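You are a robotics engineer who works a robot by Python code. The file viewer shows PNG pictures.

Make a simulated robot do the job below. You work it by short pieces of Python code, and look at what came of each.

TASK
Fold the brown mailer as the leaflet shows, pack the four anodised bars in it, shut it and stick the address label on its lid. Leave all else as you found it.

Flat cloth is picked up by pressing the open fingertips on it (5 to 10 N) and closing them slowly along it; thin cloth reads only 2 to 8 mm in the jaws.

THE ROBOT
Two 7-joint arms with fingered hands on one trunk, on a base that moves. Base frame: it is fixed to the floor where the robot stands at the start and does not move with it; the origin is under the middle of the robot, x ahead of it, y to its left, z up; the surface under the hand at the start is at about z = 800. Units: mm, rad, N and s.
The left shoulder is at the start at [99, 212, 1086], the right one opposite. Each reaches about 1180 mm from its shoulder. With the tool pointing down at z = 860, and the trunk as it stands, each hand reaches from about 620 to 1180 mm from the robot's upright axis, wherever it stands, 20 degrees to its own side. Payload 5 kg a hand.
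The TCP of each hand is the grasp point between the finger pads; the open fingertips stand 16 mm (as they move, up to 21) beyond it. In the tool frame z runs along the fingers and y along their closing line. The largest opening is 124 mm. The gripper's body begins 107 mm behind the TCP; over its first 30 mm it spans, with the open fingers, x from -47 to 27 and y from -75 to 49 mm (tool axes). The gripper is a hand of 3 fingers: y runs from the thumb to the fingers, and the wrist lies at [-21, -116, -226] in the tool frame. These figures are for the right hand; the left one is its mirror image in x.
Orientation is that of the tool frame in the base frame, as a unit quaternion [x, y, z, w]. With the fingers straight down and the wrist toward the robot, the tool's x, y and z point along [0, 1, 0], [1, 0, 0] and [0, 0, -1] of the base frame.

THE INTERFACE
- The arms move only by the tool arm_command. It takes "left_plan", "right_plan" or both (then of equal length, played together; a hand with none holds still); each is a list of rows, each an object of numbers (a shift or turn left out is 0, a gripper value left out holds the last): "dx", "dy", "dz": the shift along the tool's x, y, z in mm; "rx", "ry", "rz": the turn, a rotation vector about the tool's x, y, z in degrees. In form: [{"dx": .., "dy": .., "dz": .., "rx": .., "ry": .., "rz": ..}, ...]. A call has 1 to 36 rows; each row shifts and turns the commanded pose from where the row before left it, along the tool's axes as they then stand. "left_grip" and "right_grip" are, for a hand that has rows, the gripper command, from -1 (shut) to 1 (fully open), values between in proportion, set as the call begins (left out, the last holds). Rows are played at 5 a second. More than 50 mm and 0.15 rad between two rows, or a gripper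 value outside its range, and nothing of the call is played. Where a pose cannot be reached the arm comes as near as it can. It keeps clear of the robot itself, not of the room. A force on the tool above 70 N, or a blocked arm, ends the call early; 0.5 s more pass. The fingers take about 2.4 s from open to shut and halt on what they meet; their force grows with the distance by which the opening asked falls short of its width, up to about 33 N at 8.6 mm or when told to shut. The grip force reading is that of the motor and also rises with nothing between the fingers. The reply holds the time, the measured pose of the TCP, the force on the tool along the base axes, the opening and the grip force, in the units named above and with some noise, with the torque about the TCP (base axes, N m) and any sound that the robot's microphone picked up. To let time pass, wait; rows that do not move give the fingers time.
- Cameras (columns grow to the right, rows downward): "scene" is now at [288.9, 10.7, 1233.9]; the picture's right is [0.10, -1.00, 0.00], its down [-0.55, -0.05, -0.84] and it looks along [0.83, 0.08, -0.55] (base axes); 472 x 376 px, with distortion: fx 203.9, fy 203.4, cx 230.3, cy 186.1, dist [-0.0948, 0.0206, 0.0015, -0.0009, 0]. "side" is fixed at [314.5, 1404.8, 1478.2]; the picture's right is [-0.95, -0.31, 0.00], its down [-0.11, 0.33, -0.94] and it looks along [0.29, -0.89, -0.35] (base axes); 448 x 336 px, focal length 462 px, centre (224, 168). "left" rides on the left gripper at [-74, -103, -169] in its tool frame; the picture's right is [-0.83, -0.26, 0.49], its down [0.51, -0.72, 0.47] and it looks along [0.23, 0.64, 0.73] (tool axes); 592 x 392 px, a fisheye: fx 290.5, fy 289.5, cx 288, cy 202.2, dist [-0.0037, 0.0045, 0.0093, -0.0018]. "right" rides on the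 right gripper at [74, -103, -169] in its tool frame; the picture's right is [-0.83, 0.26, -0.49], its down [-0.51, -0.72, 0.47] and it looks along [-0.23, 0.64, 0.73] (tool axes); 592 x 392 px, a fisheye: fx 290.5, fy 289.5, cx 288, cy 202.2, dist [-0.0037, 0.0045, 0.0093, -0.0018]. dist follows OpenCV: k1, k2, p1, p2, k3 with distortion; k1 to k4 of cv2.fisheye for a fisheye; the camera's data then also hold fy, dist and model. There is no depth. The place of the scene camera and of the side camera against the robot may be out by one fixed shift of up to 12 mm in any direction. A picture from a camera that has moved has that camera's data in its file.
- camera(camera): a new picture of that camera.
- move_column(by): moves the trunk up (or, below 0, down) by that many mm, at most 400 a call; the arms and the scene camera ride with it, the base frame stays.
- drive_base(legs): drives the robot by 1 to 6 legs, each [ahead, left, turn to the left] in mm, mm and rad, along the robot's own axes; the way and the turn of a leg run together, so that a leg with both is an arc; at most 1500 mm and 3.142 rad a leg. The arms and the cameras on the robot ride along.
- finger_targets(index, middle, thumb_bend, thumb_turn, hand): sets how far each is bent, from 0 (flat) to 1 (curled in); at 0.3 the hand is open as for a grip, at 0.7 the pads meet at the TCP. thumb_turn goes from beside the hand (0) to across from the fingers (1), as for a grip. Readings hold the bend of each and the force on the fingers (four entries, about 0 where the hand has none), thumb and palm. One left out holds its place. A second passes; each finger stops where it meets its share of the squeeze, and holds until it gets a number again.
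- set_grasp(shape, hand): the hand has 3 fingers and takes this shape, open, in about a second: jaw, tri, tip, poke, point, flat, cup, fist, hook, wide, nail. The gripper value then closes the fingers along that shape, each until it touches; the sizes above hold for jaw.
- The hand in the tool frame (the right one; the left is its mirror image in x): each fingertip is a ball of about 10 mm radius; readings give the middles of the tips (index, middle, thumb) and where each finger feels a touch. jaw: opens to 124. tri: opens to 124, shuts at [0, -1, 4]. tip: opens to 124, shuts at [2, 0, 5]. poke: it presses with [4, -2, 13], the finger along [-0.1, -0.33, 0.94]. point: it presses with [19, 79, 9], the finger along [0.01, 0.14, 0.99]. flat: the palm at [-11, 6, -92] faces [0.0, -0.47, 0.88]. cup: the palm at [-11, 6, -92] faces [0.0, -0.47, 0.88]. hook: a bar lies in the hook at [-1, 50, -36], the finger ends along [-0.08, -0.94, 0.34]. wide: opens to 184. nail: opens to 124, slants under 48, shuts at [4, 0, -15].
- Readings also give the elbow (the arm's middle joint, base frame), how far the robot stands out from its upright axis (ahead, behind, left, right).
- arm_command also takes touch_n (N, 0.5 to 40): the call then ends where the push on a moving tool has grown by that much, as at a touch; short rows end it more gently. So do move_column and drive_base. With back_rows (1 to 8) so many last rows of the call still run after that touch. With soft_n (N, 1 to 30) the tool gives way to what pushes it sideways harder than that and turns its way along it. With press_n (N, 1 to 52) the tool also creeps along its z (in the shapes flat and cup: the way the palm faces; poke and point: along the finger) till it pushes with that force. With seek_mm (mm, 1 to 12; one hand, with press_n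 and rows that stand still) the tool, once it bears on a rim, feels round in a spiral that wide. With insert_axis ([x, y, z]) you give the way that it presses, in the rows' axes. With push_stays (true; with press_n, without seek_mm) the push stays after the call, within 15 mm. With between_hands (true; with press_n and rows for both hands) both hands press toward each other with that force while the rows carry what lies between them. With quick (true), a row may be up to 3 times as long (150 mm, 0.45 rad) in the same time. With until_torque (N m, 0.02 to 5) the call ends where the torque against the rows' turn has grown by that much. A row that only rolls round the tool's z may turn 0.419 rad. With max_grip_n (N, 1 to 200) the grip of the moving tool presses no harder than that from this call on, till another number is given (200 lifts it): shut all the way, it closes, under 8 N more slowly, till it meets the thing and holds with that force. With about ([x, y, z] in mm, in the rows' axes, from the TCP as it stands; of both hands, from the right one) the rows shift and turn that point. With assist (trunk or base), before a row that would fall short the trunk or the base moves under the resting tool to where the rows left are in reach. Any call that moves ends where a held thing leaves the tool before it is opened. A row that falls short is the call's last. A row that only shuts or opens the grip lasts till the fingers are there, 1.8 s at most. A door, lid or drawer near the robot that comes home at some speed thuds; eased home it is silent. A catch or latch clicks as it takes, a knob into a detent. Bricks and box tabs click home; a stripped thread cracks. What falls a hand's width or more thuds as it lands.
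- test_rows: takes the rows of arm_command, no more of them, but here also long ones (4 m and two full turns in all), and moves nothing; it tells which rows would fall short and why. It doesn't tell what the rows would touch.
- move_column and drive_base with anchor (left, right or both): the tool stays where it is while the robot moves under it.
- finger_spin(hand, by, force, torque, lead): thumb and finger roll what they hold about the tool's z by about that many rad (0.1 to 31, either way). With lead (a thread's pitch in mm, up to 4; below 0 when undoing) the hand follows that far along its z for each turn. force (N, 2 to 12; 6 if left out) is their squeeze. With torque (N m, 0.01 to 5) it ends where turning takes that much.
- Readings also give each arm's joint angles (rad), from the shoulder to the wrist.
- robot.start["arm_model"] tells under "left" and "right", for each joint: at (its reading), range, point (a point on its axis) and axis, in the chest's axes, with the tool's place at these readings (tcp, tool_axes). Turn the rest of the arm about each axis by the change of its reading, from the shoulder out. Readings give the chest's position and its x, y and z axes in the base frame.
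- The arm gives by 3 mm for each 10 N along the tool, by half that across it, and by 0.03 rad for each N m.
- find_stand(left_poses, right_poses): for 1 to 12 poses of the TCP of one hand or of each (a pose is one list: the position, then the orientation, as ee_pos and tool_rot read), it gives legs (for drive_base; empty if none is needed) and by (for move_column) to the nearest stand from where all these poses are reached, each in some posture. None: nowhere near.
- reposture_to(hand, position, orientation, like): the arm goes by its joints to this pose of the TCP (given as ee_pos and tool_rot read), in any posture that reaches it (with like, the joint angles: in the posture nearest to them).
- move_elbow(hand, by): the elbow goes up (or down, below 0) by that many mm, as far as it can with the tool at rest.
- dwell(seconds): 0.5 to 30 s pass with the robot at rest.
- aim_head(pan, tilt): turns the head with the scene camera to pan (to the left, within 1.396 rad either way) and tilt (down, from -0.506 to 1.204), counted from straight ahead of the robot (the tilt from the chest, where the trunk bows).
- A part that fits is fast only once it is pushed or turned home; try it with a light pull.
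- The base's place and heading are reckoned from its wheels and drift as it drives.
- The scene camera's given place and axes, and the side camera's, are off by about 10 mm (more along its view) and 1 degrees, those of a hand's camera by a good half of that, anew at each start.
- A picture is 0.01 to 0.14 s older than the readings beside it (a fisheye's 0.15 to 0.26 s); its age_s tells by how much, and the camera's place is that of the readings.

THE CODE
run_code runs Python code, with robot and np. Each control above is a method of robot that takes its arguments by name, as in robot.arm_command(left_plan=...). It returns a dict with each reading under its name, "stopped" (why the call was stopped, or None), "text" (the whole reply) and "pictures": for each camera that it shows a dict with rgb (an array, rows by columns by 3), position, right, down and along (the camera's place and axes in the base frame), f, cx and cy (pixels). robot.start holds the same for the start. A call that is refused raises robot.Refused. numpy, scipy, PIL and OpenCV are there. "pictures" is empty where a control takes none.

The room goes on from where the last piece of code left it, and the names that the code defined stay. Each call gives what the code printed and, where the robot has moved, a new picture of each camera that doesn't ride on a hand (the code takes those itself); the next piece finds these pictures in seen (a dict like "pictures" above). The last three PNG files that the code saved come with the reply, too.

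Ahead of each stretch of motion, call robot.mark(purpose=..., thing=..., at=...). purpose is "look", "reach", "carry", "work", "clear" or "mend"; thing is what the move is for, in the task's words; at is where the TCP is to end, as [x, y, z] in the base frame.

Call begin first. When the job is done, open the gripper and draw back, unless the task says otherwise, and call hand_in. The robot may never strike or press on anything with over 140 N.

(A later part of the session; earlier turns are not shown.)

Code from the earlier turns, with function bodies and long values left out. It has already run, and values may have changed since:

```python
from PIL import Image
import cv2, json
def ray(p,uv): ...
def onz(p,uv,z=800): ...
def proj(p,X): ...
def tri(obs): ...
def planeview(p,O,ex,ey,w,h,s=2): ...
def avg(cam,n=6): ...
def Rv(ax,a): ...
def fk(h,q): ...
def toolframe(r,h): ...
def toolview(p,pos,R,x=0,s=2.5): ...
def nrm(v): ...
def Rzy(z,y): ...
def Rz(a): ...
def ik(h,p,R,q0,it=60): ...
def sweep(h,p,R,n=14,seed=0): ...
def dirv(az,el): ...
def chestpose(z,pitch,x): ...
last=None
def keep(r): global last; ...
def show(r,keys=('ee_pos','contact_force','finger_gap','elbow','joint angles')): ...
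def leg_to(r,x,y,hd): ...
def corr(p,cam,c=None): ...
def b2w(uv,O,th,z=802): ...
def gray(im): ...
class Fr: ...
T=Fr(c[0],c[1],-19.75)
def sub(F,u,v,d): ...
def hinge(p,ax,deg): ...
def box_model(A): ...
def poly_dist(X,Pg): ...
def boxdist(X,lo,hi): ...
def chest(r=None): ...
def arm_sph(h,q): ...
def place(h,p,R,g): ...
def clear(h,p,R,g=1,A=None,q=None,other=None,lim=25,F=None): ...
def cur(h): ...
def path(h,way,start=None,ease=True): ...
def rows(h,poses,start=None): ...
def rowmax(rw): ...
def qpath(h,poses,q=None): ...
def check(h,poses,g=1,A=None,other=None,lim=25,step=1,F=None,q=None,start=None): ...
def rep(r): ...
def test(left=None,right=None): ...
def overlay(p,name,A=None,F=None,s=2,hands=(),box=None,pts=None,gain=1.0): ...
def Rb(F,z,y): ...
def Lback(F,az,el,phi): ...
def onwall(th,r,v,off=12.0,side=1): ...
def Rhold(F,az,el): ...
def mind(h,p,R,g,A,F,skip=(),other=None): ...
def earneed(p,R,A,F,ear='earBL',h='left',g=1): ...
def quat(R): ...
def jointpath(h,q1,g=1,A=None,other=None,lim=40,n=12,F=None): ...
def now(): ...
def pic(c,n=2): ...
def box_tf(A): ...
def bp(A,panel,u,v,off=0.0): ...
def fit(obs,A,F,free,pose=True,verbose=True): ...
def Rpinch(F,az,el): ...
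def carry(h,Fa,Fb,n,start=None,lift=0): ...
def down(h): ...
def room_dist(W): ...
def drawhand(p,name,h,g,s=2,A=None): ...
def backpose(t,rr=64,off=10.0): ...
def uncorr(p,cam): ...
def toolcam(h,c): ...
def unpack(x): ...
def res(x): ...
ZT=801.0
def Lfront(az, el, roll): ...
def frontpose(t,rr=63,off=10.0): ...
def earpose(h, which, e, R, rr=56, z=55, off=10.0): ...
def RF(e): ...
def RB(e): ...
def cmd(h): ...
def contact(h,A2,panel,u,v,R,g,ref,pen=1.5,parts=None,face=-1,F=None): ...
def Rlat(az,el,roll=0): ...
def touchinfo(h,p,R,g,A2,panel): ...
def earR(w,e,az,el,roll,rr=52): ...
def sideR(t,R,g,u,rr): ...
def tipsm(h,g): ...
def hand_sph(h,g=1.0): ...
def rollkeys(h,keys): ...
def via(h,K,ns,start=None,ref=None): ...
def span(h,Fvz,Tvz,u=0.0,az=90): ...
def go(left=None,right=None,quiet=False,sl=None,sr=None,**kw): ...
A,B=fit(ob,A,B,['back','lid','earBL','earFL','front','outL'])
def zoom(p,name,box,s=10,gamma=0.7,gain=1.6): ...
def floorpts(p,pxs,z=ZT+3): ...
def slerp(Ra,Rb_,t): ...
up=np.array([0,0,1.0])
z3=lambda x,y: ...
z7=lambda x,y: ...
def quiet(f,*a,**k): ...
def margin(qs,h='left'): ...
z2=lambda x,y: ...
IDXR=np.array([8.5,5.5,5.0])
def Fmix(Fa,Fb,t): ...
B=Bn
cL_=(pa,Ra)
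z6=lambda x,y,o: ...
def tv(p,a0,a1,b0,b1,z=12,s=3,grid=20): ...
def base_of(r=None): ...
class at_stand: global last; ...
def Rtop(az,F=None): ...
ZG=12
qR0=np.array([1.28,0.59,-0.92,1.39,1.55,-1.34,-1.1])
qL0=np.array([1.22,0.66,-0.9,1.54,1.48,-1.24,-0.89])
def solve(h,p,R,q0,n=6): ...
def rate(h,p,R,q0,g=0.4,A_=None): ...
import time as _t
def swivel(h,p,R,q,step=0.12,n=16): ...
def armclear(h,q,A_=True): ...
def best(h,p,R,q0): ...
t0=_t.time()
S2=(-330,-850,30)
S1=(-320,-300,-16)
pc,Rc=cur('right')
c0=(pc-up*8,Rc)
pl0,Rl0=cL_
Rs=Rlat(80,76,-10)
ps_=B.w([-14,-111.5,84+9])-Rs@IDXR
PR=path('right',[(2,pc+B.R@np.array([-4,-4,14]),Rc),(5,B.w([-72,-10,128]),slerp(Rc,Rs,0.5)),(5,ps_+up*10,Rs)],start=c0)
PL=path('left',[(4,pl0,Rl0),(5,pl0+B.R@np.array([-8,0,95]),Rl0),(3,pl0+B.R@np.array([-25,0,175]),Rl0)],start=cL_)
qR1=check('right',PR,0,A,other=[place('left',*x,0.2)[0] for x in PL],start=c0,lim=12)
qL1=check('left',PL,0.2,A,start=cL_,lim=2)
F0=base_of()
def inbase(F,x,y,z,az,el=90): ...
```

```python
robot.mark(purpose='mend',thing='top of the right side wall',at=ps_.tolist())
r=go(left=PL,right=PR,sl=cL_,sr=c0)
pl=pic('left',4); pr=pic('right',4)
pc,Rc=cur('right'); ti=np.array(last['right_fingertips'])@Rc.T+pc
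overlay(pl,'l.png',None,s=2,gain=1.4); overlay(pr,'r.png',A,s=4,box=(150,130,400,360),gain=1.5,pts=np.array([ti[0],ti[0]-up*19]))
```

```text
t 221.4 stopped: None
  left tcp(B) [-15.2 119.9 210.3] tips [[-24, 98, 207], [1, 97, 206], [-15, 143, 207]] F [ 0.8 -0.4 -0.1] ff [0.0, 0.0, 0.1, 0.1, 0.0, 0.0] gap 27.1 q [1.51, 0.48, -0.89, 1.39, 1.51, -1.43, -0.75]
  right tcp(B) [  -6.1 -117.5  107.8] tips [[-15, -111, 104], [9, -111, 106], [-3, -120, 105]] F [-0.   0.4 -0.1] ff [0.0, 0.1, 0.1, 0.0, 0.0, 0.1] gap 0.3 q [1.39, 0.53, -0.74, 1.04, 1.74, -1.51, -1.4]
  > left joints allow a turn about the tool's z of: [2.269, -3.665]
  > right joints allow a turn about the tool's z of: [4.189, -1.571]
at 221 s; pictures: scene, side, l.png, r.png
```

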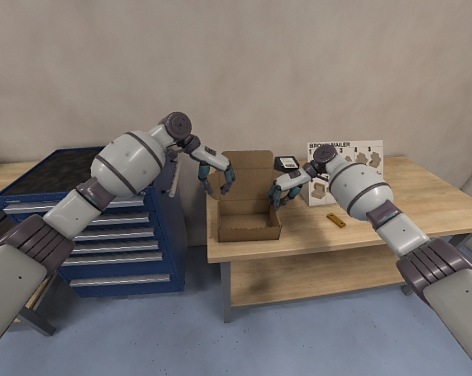

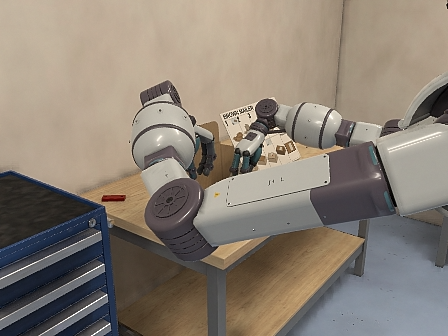

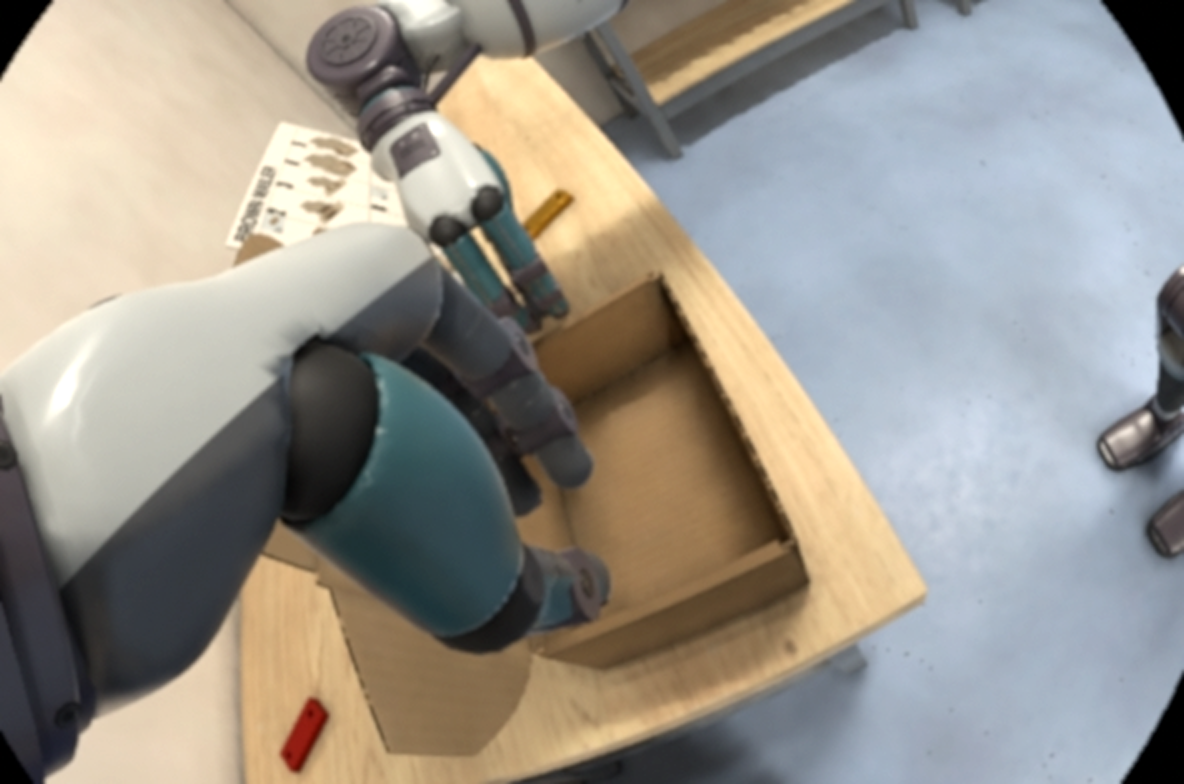

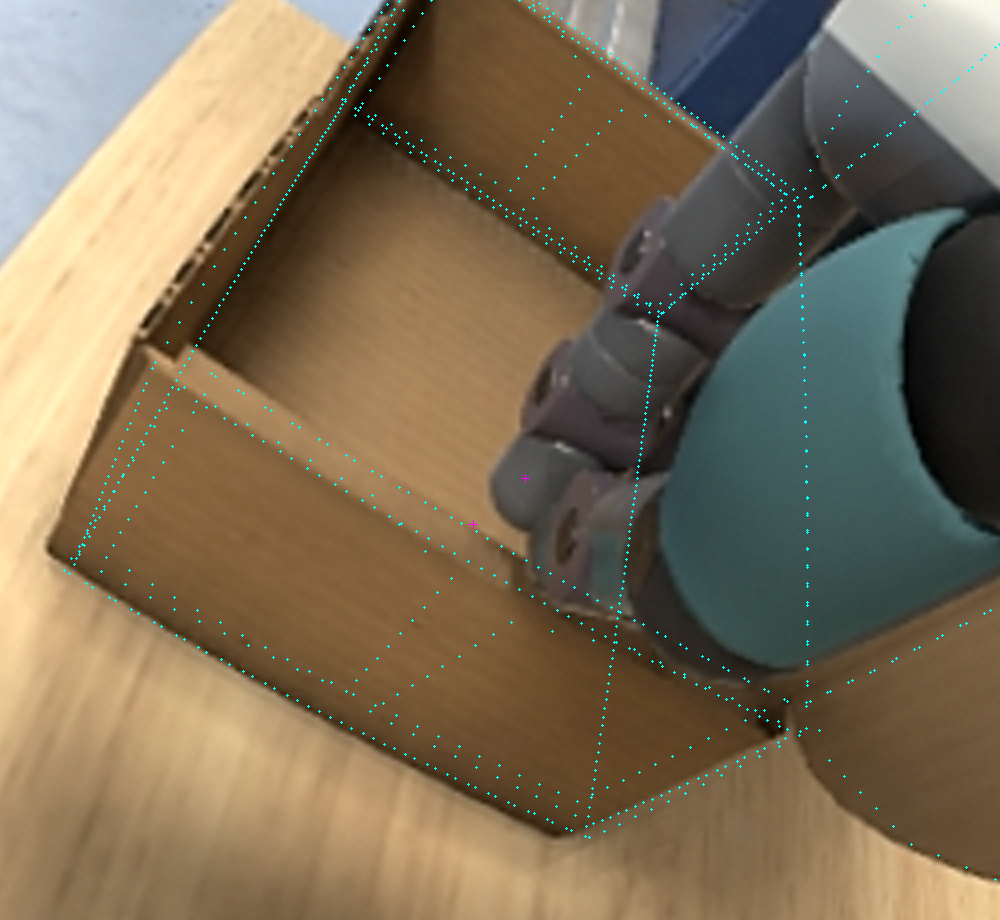

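```python
robot.mark(purpose='work',thing='top of the right side wall',at=(ps_-up*3).tolist())
d=Rs.T@(B.R@np.array([0,-1.5,-5]))
r=keep(robot.arm_command(right_plan=[{'dx':d[0],'dy':d[1],'dz':d[2]}]+[{'dx':0}]*8,press_n=22,insert_axis=(Rs.T@-up).tolist())); rep(r)
rc=robot.camera(camera='right'); print(rc['text'][:200]); pr=corr(rc['pictures']['right'],'right')
overlay(pr,'r.png',None,s=4,box=(150,130,400,360),gain=1.5)
```

```text
t 223.4 stopped: None
  left tcp(B) [-18.3 120.6 210.8] tips [[-28, 98, 207], [-2, 98, 207], [-18, 144, 208]] F [ 0.3 -0.1  0. ] ff [0.1, 0.0, 0.0, 0.0, 0.1, 0.0] gap 27.1 q [1.51, 0.48, -0.89, 1.39, 1.51, -1.43, -0.75]
  right tcp(B) [  -7.3 -118.8   95.5] tips [[-16, -119, 92], [8, -111, 94], [-4, -119, 96]] F [-1.  -1.3 20.6] ff [0.1, 0.1, 0.1, 0.0, 0.0, 0.1] gap 0.3 q [1.37, 0.52, -0.73, 1.02, 1.74, -1.5, -1.43]
  > left_mean force: [0.04, 0.11, 0.03]
  > right_mean force: [-0.91, -0.06, 17.03]
  > right joints allow a turn about the tool's z of: [4.189, -1.571]
taken
at 223 s; pictures: scene, side, r.png
```

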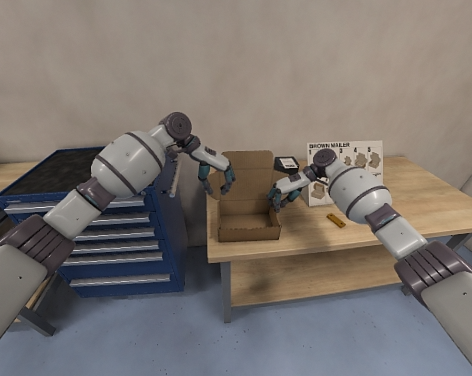

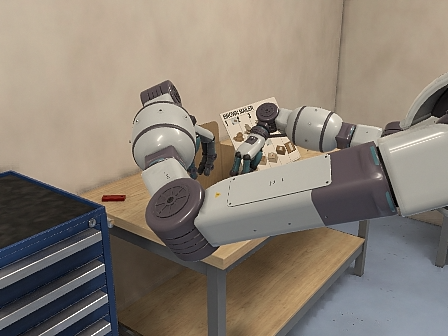

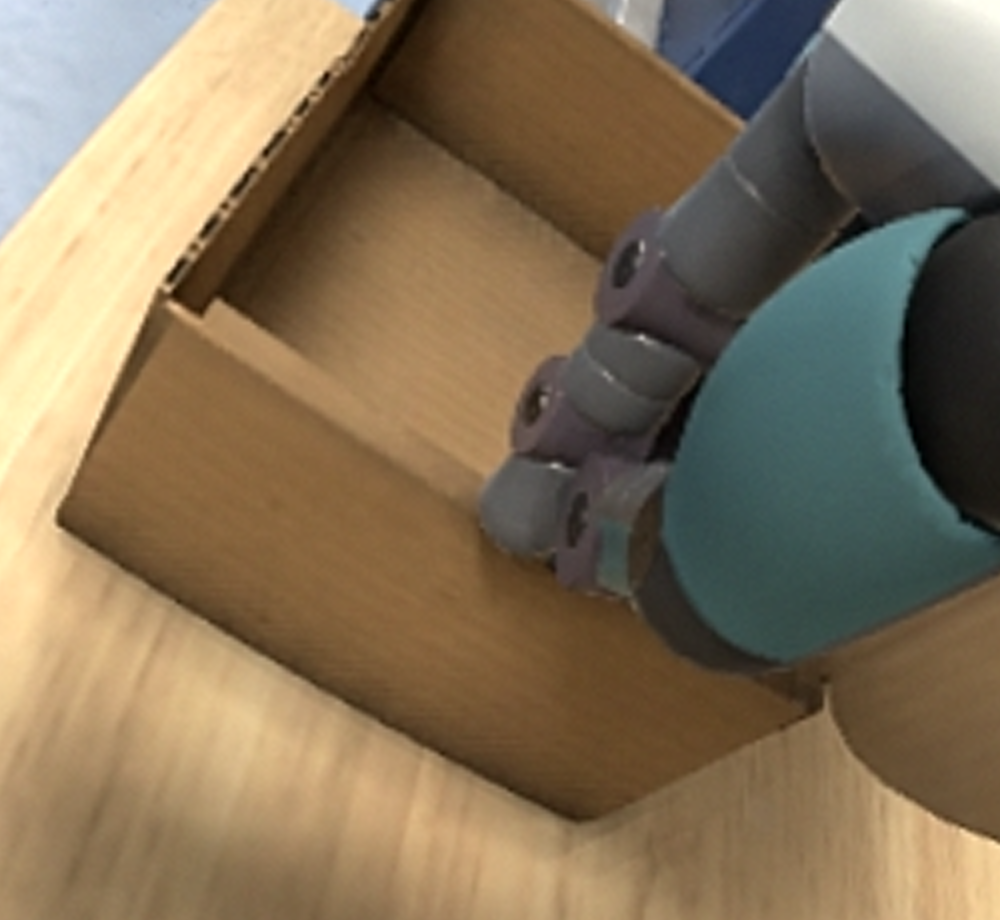

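```python
prb=pr
pr=pic('right',10); pl=pic('left',10)
zoom(pr,'r.png',(175,185,285,275),9,1.0,1.7)
def prof(p,u0,u1,z,v0,v1,n=161):
    vs=np.linspace(v0,v1,n); us=np.linspace(u0,u1,25)
    W=B.w(np.array([[u,v,z] for v in vs for u in us])); uv=proj(p,W).astype(np.float32)
    g=p['rgb'].astype(np.float32).mean(2); return vs,cv2.remap(g,uv[:,0].reshape(n,-1),uv[:,1].reshape(n,-1),cv2.INTER_CUBIC).mean(1)
def edges(vs,g,k=4):
    d=np.abs(np.gradient(g,vs)); i=[j for j in range(1,len(d)-1) if d[j]>d[j-1] and d[j]>=d[j+1]]; i=sorted(i,key=lambda j:-d[j])[:k]
    return [(round(float(vs[j]),1),round(float(np.gradient(g,vs)[j]),1)) for j in sorted(i)]
print('right cam',np.round(B.l(pr['position'])),'left cam',np.round(B.l(pl['position'])))
for u0 in (-72,-62): print('R strip',edges(*prof(pr,u0,u0+8,83,-130,-98)),'foot',edges(*prof(pr,u0,u0+8,0.5,-130,-105),2))
for u0 in (-72,-55,-35): print('L strip',edges(*prof(pl,u0,u0+14,83,100,135)),'foot',edges(*prof(pl,u0,u0+14,0.5,110,135),2))
zoom(pl,'l.png',(255,120,365,220),9,1.0,1.8)
zoom(pl,'l2.png',(330,245,420,325),9,1.0,1.8)
```

```text
right cam [ -89. -263.  240.] left cam [-92. 223. 376.]
R strip [(-113.6, 12.9), (-108.2, 1.6), (-103.6, -21.9), (-101.6, 2.8)] foot [(-114.4, -32.5), (-112.3, 5.6)]
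R strip [(-119.4, -1.3), (-116.4, -1.4), (-114.0, 10.2), (-104.2, -6.5)] foot [(-114.8, -30.8), (-112.8, 6.6)]
L strip [(111.8, -1.7), (115.1, 12.8), (123.8, -12.4), (126.7, 0.8)] foot [(125.9, 5.7), (126.4, 5.7)]
L strip [(110.9, -1.2), (115.3, 3.3), (123.2, -11.1), (126.0, 1.2)] foot [(119.4, -1.5), (125.8, 5.4)]
L strip [(104.8, -1.3), (110.3, -1.2), (114.9, 2.0), (122.1, -11.0)] foot [(124.5, 5.1), (125.0, 5.3)]
at 223 s; pictures: r.png, l.png, l2.png
```

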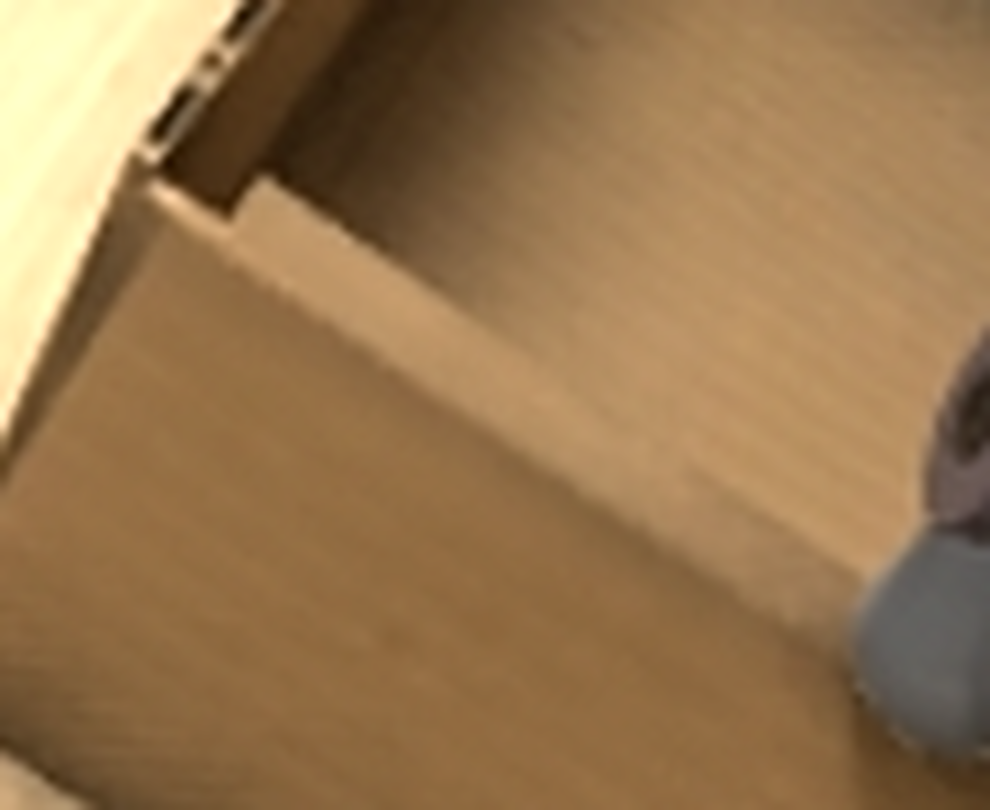

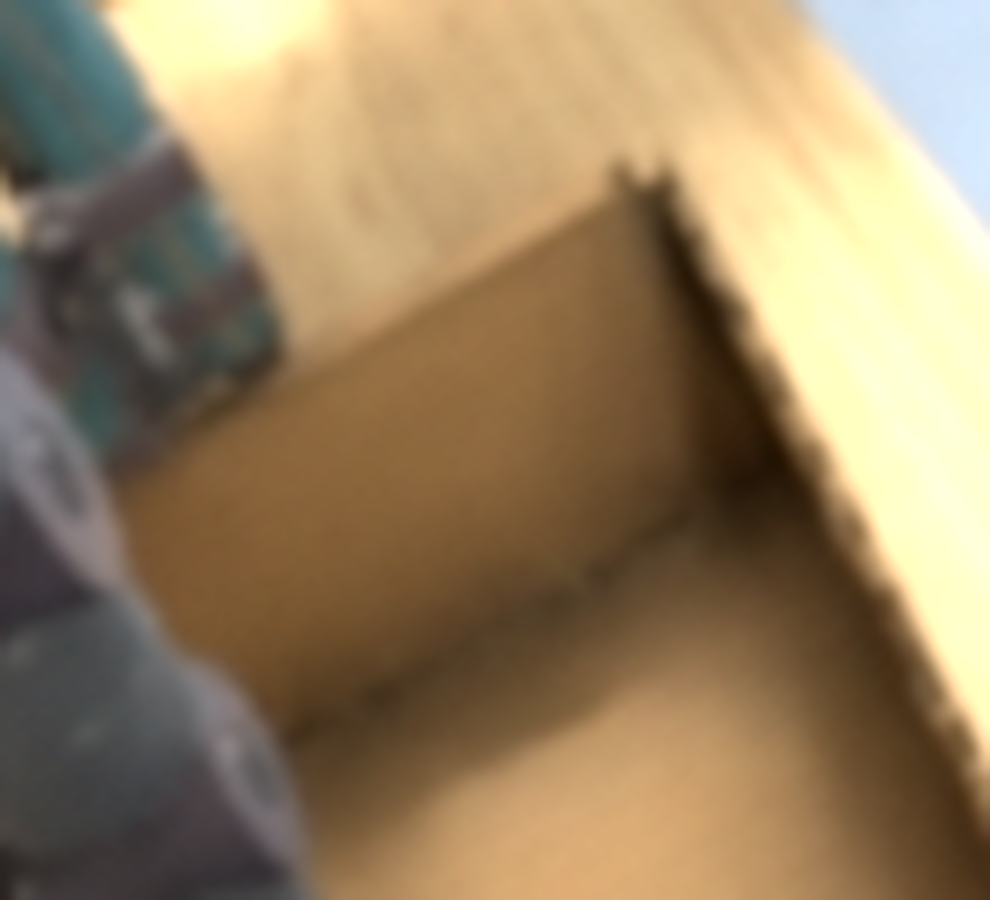

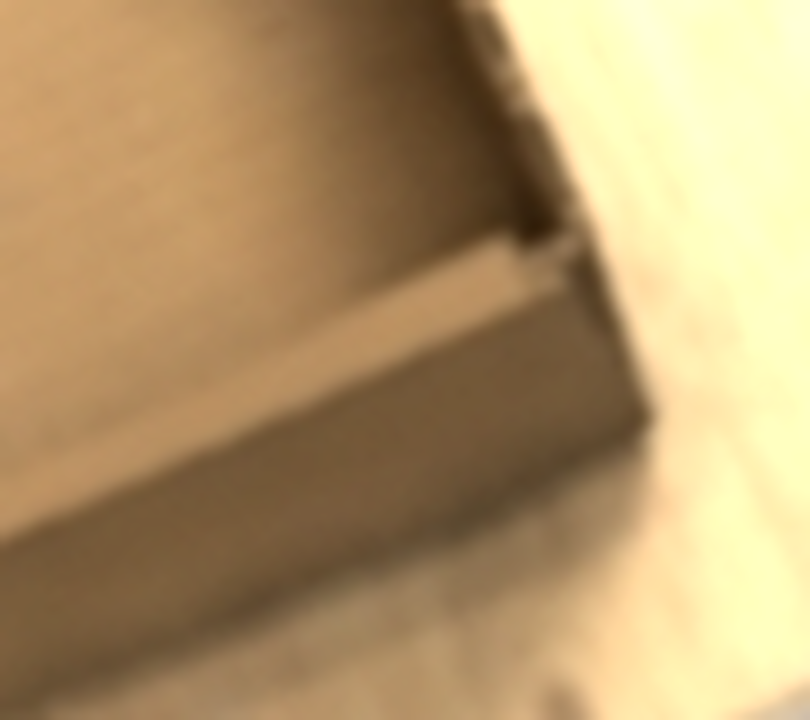

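```python
B=sub(B,0,1.3,-2.2)
pc,Rc=cur('right'); c0=(pc-up*10,Rc)
Rs=Rlat(62,48,-30); IDXR=np.array([8.5,6.0,5.0])
ps_=B.w([-22,-111.8,84+9])-Rs@IDXR
P=path('right',[(2,pc+up*8,Rc),(5,ps_+up*7,Rs)],start=c0)
check('right',P,0,A,start=c0,lim=12)
robot.mark(purpose='mend',thing='top of the right side wall',at=ps_.tolist())
r=go(right=P,sr=c0)
pr=pic('right',6)
pc,Rc=cur('right'); ti=np.array(last['right_fingertips'])@Rc.T+pc
overlay(pr,'r.png',None,s=5,box=(190,170,390,350),gain=1.5,pts=np.array([ti[0],np.r_[ti[0][:2],ZT+83.5]]))
for u0 in (-72,-55): print('R strip',edges(*prof(pr,u0,u0+8,83,-135,-98)),'foot',edges(*prof(pr,u0,u0+8,0.5,-130,-105),2))
print(np.round(B.l(pr['position'])))
```

```text
right 7 rows, max (np.float64(9.0), np.float64(0.15))
   0 ['earFR:thb_tip:6', 'earBR:thb_tip:9', 'outR:thb_tip:-4', 'stripR:thb_tip:-4', 'inR:idx_tip:-3']  
   1 ['outR:thb_tip:0', 'stripR:thb_tip:0', 'inR:idx_tip:6']  
   2 ['outR:thb_tip:-0', 'stripR:thb_tip:-0', 'inR:thb_tip:6']  
   3 ['earFR:thb_tip:11', 'outR:thb_tip:-1', 'stripR:thb_tip:-1', 'inR:thb_tip:4']  
   4 ['earFR:thb_tip:9', 'outR:thb_tip:-2', 'stripR:thb_tip:-2', 'inR:thb_tip:3']  
   5 ['earFR:thb_tip:8', 'outR:thb_tip:-2', 'stripR:thb_tip:-2', 'inR:thb_tip:2']  
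   6 ['earFR:thb_tip:8', 'outR:thb_tip:-2', 'stripR:thb_tip:-2', 'inR:thb_tip:2']  
   q end [ 1.13  0.55 -0.46  1.13  2.   -1.37 -1.76] elbow [-365. -498.  192.]
t 225.2 stopped: None
  left tcp(B) [-20.7 116.5 212.4] tips [[-29, 94, 209], [-4, 94, 208], [-21, 139, 209]] F [ 0.2 -0.1 -0.4] ff [0.1, 0.0, 0.0, 0.0, 0.1, 0.0] gap 27.1 q [1.51, 0.48, -0.89, 1.39, 1.51, -1.43, -0.75]
  right tcp(B) [ -13.8 -120.2  100.6] tips [[-22, -118, 95], [1, -113, 107], [-11, -120, 102]] F [-0.7  0.3 -0.7] ff [0.0, 0.1, 0.0, 0.0, 0.1, 0.1] gap 0.3 q [1.12, 0.55, -0.45, 1.13, 1.98, -1.38, -1.75]
  > right joints allow a turn about the tool's z of: [1.222, -1.571]
R strip [(-125.1, 6.5), (-117.0, 2.3), (-112.3, -13.9), (-107.2, 1.2)] foot [(-120.2, -38.4), (-118.1, 7.3)]
R strip [(-124.6, 4.8), (-117.0, 1.8), (-111.9, -12.6), (-107.5, 1.1)] foot [(-120.3, -36.4), (-118.1, 7.5)]
[-123. -302.  146.]
at 225 s; pictures: scene, side, r.png
```

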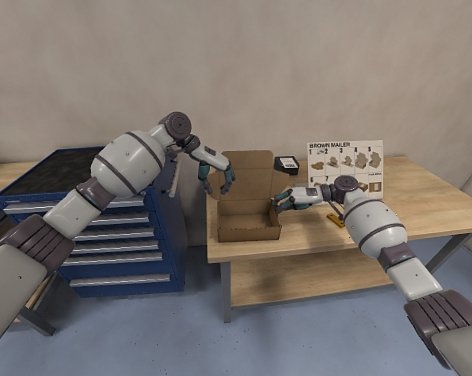

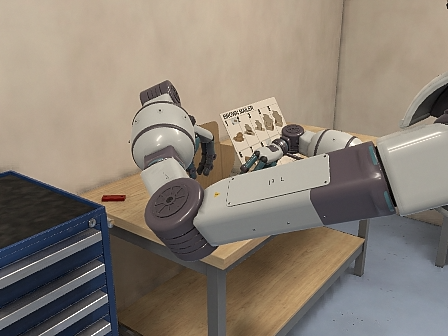

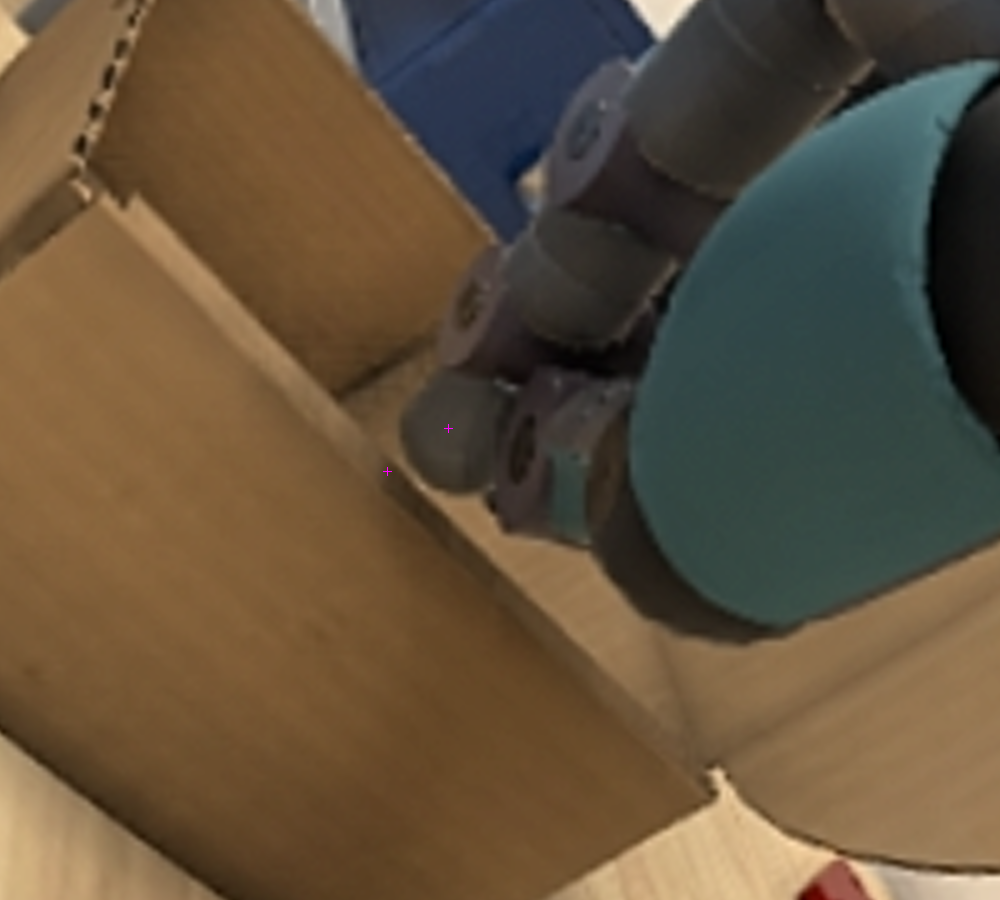

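```python
d=Rs.T@(B.R@np.array([0,6.5,1]))
robot.mark(purpose='work',thing='top of the right side wall',at=(ps_+B.R@np.array([0,6,-3])).tolist())
r=keep(robot.arm_command(right_plan=[{'dx':d[0],'dy':d[1],'dz':d[2]}]))
r=keep(robot.arm_command(right_plan=[{'dx':0}]*8,press_n=20,insert_axis=(Rs.T@-up).tolist())); rep(r)
pr=pic('right',6)
pc,Rc=cur('right'); ti=np.array(last['right_fingertips'])@Rc.T+pc
overlay(pr,'r.png',None,s=5,box=(190,170,390,350),gain=1.5,pts=np.array([ti[0],np.r_[ti[0][:2],ZT+83.5]]))
for u0 in (-72,-55): print('R strip',edges(*prof(pr,u0,u0+8,83,-140,-98)),'foot',edges(*prof(pr,u0,u0+8,0.5,-130,-105),2))
print(np.round(B.l(pr['position'])))
```

```text
t 227.7 stopped: None
  left tcp(B) [-22.6 118.4 211.5] tips [[-31, 96, 208], [-6, 96, 207], [-23, 141, 208]] F [-0.2  0.6  0.6] ff [0.1, 0.0, 0.0, 0.1, 0.0, 0.0] gap 27.1 q [1.51, 0.48, -0.89, 1.39, 1.51, -1.43, -0.75]
  right tcp(B) [ -13.9 -115.3   95.7] tips [[-21, -112, 89], [1, -107, 101], [-8, -115, 97]] F [-2.9 -3.7 20.8] ff [0.0, 0.0, 0.0, 0.0, 0.0, 0.0] gap 0.3 q [1.12, 0.54, -0.46, 1.12, 2.0, -1.37, -1.76]
  > left_mean force: [0.01, 0.0, -0.14]
  > right_mean force: [-0.7, -1.07, 14.03]
  > right joints allow a turn about the tool's z of: [1.222, -1.571]
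R strip [(-122.7, 5.1), (-119.3, 2.9), (-114.3, 2.0), (-109.3, -12.3)] foot [(-120.3, -39.5), (-118.3, 6.8)]
R strip [(-120.3, 3.2), (-116.6, 1.4), (-114.8, 1.4), (-109.3, -8.3)] foot [(-120.6, -35.6), (-118.4, 7.2)]
[-125. -299.  141.]
at 228 s; pictures: scene, side, r.png
```

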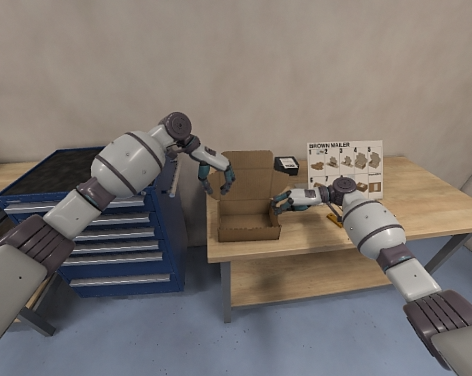

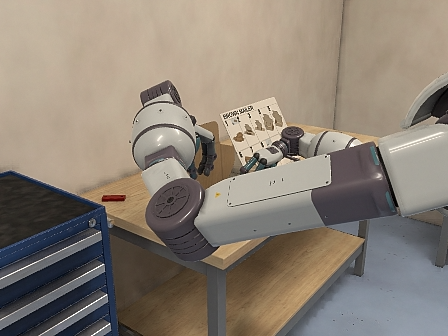

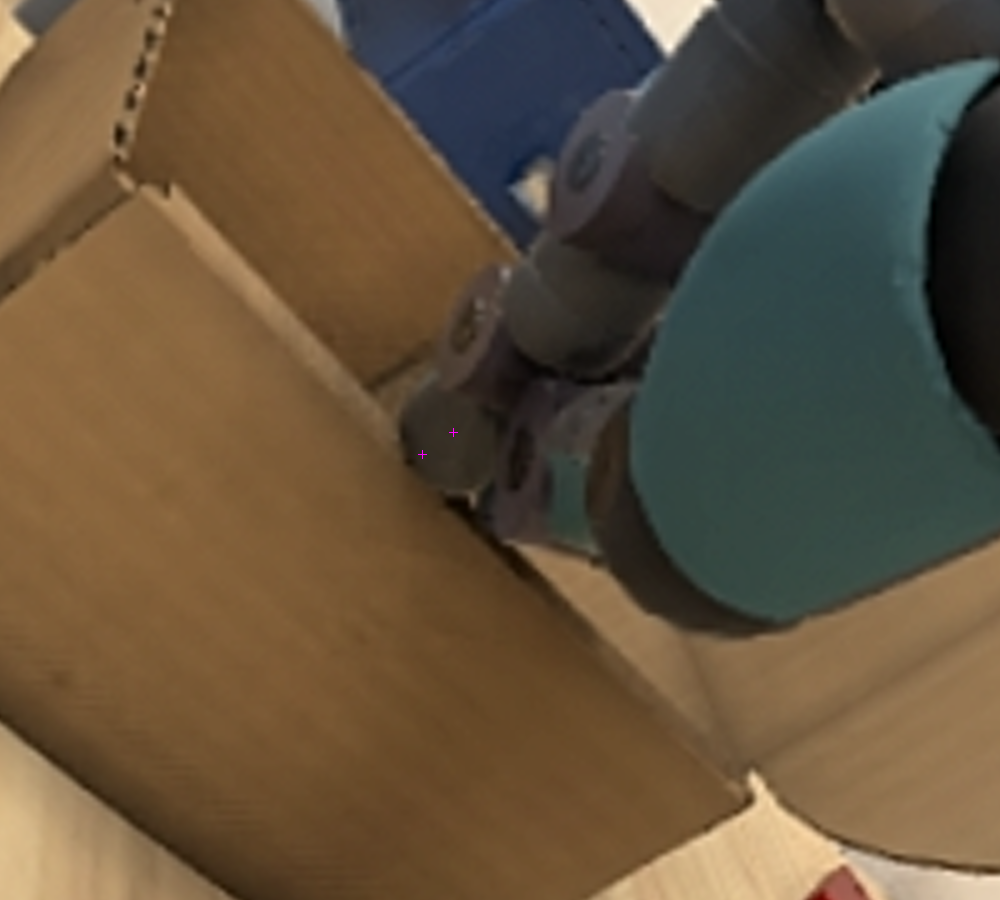

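```python
pl=pic('left',16)
print(np.round(B.l(pl['position'])))
for u0 in (-60,-45,-25,-5): print(u0,'foot',edges(*prof(pl,u0,u0+16,3,-125,-85),3),'top',edges(*prof(pl,u0,u0+16,83,-130,-95),3))
def rect(p,z,u0,u1,v0,v1,s=6):
    return planeview(p,B.w([u1,v1,z]),B.R@np.array([0,-1.0,0]),B.R@np.array([-1.0,0,0]),v1-v0,u1-u0,s)
im=rect(pl,3,-80,50,-140,-70).astype(float); im=np.clip((im-20)*2.6,0,255).astype(np.uint8).copy()
for v in range(-140,-70,10): cv2.line(im,(int((-70-v)*6),0),(int((-70-v)*6),15),(0,255,255),1); cv2.putText(im,str(v),(int((-70-v)*6)+2,28),0,0.4,(255,255,0),1)
im2=rect(prb,3,-80,50,70,140).astype(float); im2=np.clip((im2-20)*2.2,0,255).astype(np.uint8).copy()
for v in range(70,140,10): cv2.line(im2,(int((140-v)*6),0),(int((140-v)*6),15),(0,255,255),1); cv2.putText(im2,str(v),(int((140-v)*6)+2,28),0,0.4,(255,255,0),1)
Image.fromarray(np.hstack([im2,im])).save('a.png')
```

```text
[-100.  218.  376.]
-60 foot [(-108.2, 1.5), (-89.2, 1.2), (-88.5, 1.2)] top [(-119.1, -7.6), (-118.4, -8.0), (-117.5, -7.6)]
-45 foot [(-93.8, 1.3), (-86.8, 1.2), (-86.2, 1.2)] top [(-118.8, -8.6), (-118.0, -8.8), (-117.1, -7.9)]
-25 foot [(-93.2, 1.0), (-92.8, 1.0), (-88.0, 1.0)] top [(-109.4, 2.1), (-108.3, 2.1), (-106.8, 2.2)]
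-5 foot [(-113.2, -1.2), (-112.8, -1.2), (-93.8, 1.1)] top [(-117.5, -1.2), (-117.1, -1.2), (-111.0, 2.3)]
at 228 s; pictures: a.png
```

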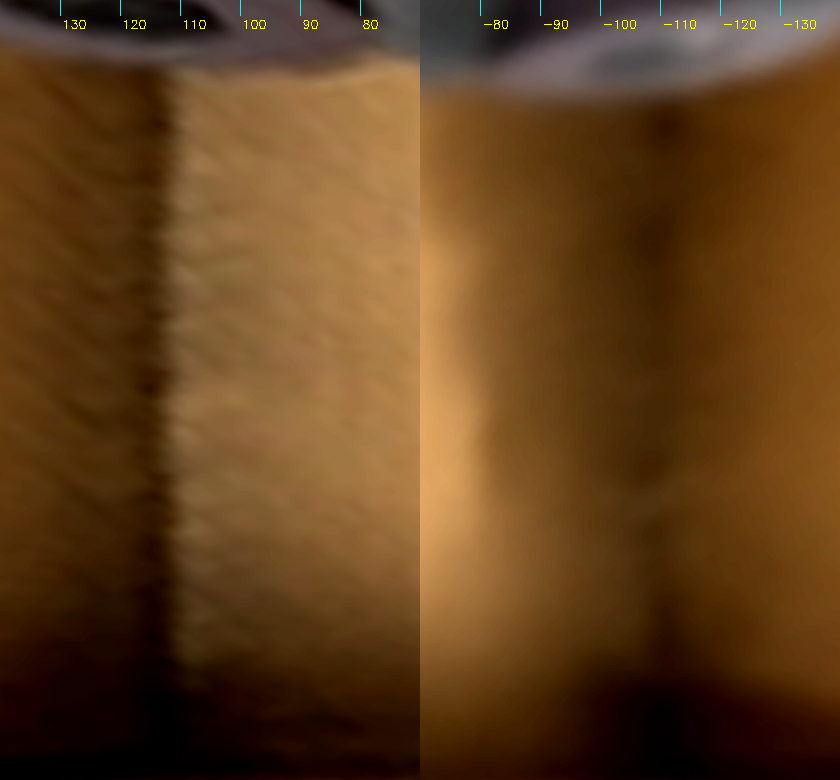

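```python
pc,Rc=cur('right'); c0=(pc-up*10,Rc)
Rv_=Rtop(90,B); pin=B.w([13,-117.5,31])
PR=path('right',[(2,pc+up*10,Rc),(7,B.w([8,-118,112]),Rv_),(6,pin,Rv_)],start=c0)
IDXL=np.array([-8.5,6.0,5.0]); Rp=Rlat(-48,46,30)
pp=B.w([-53,-113.5,82+9])-Rp@IDXL
pl0,Rl0=cur('left')
PL=path('left',[(8,B.w([-85,20,170]),slerp(Rl0,Rp,0.7)),(7,pp+B.R@np.array([-10,14,22]),Rp)])
gr=[0.0]+list(np.clip(np.arange(1,15)*10/124,0,0.28))
check('right',PR,gr,A,start=c0,lim=3,other=[place('left',*x,0.05)[0] for x in PL])
check('left',PL,0.1,A,lim=14,other=[place('right',*x,g)[0] for x,g in zip(PR,gr)])
print(clear('left',pp,Rp,0,None,other=place('right',pin,Rv_,0.2)[0],lim=30))
```

```text
right 15 rows, max (np.float64(19.5), np.float64(0.155))
   0 ['earFR:thb_tip:1', 'outR:thb_tip:-7', 'stripR:thb_tip:-10', 'inR:thb_tip:-6']  
   1 ['outR:thb_tip:-3', 'stripR:thb_tip:-3', 'inR:thb_tip:0']  
   2 ['outR:thb_tip:-3', 'stripR:thb_tip:-3']  
   3 ['outR:thb_tip:2', 'stripR:thb_tip:2']  
   q end [ 1.42  0.46 -0.87  0.94  1.56 -1.44 -1.37] elbow [-274. -456.  270.]
left 15 rows, max (np.float64(23.9), np.float64(0.093))
   q end [ 1.05  0.34 -0.81  1.61  1.26 -0.55 -0.92] elbow [-292.  294.  131.]
['other:mid:13']
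at 228 s; pictures: none, as the robot has not moved
```

```python
PR=path('right',[(2,pc+up*14,Rc),(8,B.w([8,-118,114]),Rv_),(6,pin,Rv_)],start=c0)
PL=path('left',[(9,B.w([-85,20,170]),slerp(Rl0,Rp,0.7)),(7,pp+B.R@np.array([-10,14,22]),Rp)])
print(rowmax(rows('right',PR,c0)))
robot.mark(purpose='mend',thing='right side wall of the mailer',at=pin.tolist())
r=go(left=PL,right=PR,sr=c0,left_grip=-1,right_grip=34/62-1,max_grip_n=200)
pR_,RR_=cur('right'); cL_=PL[-1]
r=keep(robot.arm_command(right_plan=[{'dx':0}]*4,right_grip=-1,max_grip_n=30)); rep(r)
pr=pic('right',6); pl=pic('left',4)
for u0 in (-72,-62): print('R strip',edges(*prof(pr,u0,u0+8,83,-130,-98)),'foot',edges(*prof(pr,u0,u0+8,0.5,-130,-105),2))
overlay(pr,'r.png',None,s=4,box=(130,20,370,260),gain=1.7)
```

```text
(np.float64(20.0), np.float64(0.134))
t 231.4 stopped: None
  left tcp(B) [-56.  -88.3 115.9] tips [[-60, -99, 114], [-42, -86, 120], [-55, -87, 113]] F [ 0.   1.  -0.6] ff [0.0, 0.0, 0.0, 0.0, 0.1, 0.0] gap 0.0 q [1.04, 0.33, -0.8, 1.61, 1.25, -0.56, -0.92]
  right tcp(B) [  13.3 -114.8   29.3] tips [[5, -89, 24], [29, -89, 24], [13, -143, 27]] F [-0.1 -0.2 -1. ] ff [0.0, 0.0, 0.1, 0.0, 0.0, 0.0] gap 33.0 q [1.41, 0.45, -0.84, 0.95, 1.53, -1.46, -1.36]
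  > left joints allow a turn about the tool's z of: [4.538, -3.491]
  > right joints allow a turn about the tool's z of: [1.571, -0.873]
t 233.6 stopped: None
  left tcp(B) [-55.9 -88.  115.7] tips [[-60, -99, 114], [-41, -86, 120], [-54, -87, 113]] F [-0.5 -0.9  0. ] ff [0.0, 0.0, 0.0, 0.0, 0.1, 0.1] gap 0.0 q [1.04, 0.33, -0.8, 1.61, 1.25, -0.56, -0.92]
  right tcp(B) [  13.3 -115.    29.2] tips [[6, -107, 24], [28, -106, 24], [14, -130, 26]] F [0.1 1.2 0. ] ff [19.4, 9.4, 0.1, 0.0, 29.0, 0.0] gap 1.9 q [1.41, 0.45, -0.84, 0.95, 1.53, -1.46, -1.36]
  > left_mean force: [-0.09, -0.15, 0.23]
  > right_mean force: [-0.13, 0.14, 0.21]
  > right_touch: [[7.6, 1.4, 5.8], [-14.1, 1.6, 5.1], [-0.7, -7.2, 3.2]]
  > right joints allow a turn about the tool's z of: [1.571, -0.873]
R strip [(-123.2, 13.0), (-114.6, 1.8), (-113.2, -45.3), (-111.6, 4.1)] foot [(-122.5, -30.5), (-120.9, 7.0)]
R strip [(-123.0, 11.8), (-113.2, -31.8), (-111.6, 2.8), (-107.6, -1.8)] foot [(-127.2, -5.9), (-122.7, -24.3)]
at 234 s; pictures: scene, side, r.png
```

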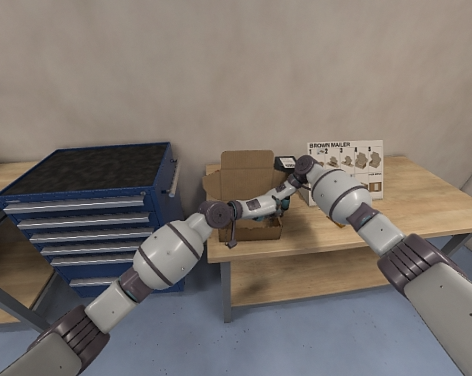

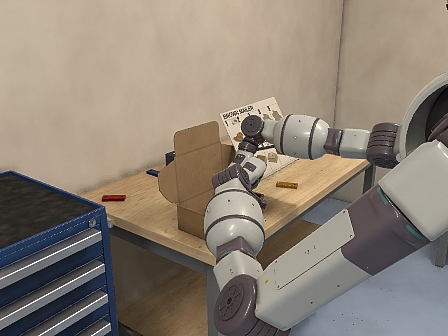

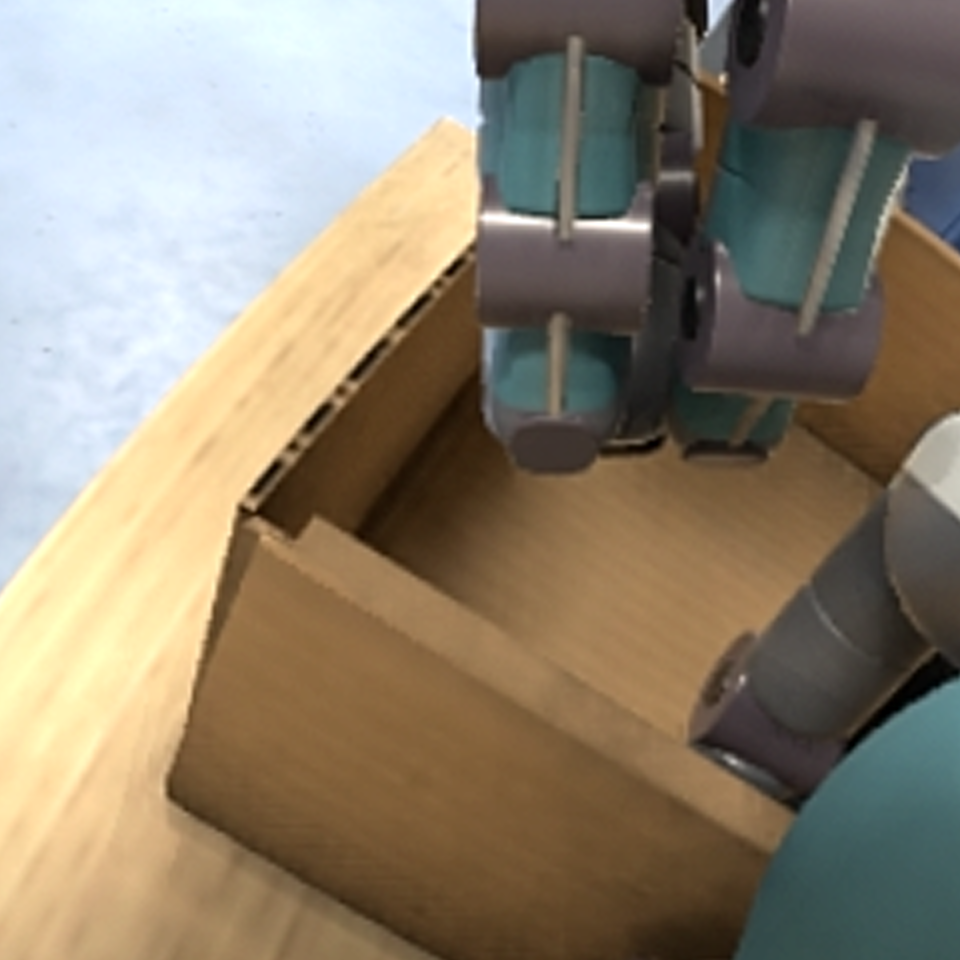

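```python
pp=B.w([-52,-116.5,83+9])-Rp@IDXL
PL=path('left',[(3,pp+up*6,Rp)],start=cL_)
print(clear('left',*PL[-1],0,None,other=place('right',*cur('right'),0.05)[0],lim=30))
robot.mark(purpose='work',thing='top of the right side wall',at=pp.tolist())
r=keep(robot.arm_command(right_plan=[{'dx':0}],right_grip=-1,max_grip_n=7))
r=go(left=PL,sl=cL_)
r=keep(robot.arm_command(left_plan=[{'dx':0}]*9,press_n=22,insert_axis=(Rp.T@-up).tolist(),push_stays=True)); rep(r)
pr=pic('right',6)
for u0 in (-73,): print('R strip',edges(*prof(pr,u0,u0+6,83,-130,-98)),'foot',edges(*prof(pr,u0,u0+8,0.5,-130,-105),2))
overlay(pr,'r.png',None,s=4,box=(130,20,370,260),gain=1.7)
```

```text
['other:mid:11']
t 235.3 stopped: None
  left tcp(B) [ -43.  -107.4  100.4] tips [[-47, -118, 98], [-29, -105, 105], [-42, -106, 98]] F [-0.2  0.3 -0.3] ff [0.0, 0.0, 0.1, 0.1, 0.1, 0.1] gap 0.0 q [1.06, 0.29, -0.81, 1.54, 1.28, -0.54, -0.98]
  right tcp(B) [  13.4 -115.1   29.4] tips [[4, -107, 25], [29, -106, 24], [13, -131, 26]] F [0.8 1.1 0. ] ff [4.6, 2.9, 0.1, 0.0, 7.1, 0.0] gap 2.4 q [1.41, 0.46, -0.84, 0.95, 1.53, -1.46, -1.36]
  > right_touch: [[9.7, 2.2, 4.4], [-15.9, 1.5, 4.9], [0.0, -8.2, 4.0]]
  > left joints allow a turn about the tool's z of: [4.538, -3.84]
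t 237.3 stopped: None
  left tcp(B) [ -44.  -106.6   91.5] tips [[-49, -121, 90], [-28, -106, 96], [-43, -109, 95]] F [-0.1  0.1 21.4] ff [0.0, 0.1, 0.1, 0.0, 0.0, 0.0] gap 0.0 q [1.04, 0.29, -0.81, 1.52, 1.32, -0.52, -1.04]
  right tcp(B) [  10.7 -115.7   30. ] tips [[2, -107, 25], [27, -107, 25], [10, -133, 27]] F [2.3 0.3 0.2] ff [4.4, 2.3, 0.0, 0.0, 7.1, 0.0] gap 2.3 q [1.4, 0.45, -0.84, 0.95, 1.53, -1.46, -1.36]
  > left_mean force: [0.65, 0.11, 14.88]
  > left_still pressing with: 22
  > right_mean force: [1.11, -0.9, -0.02]
  > right_touch: [[9.4, 0.9, 4.6], [-15.9, 1.7, 5.0], [0.1, -8.1, 4.1]]
  > left joints allow a turn about the tool's z of: [4.538, -3.84]
R strip [(-121.2, 11.3), (-120.0, -5.9), (-111.0, -39.0), (-101.8, 3.8)] foot [(-120.6, -31.6), (-119.1, 7.3)]
at 237 s; pictures: scene, side, r.png
```

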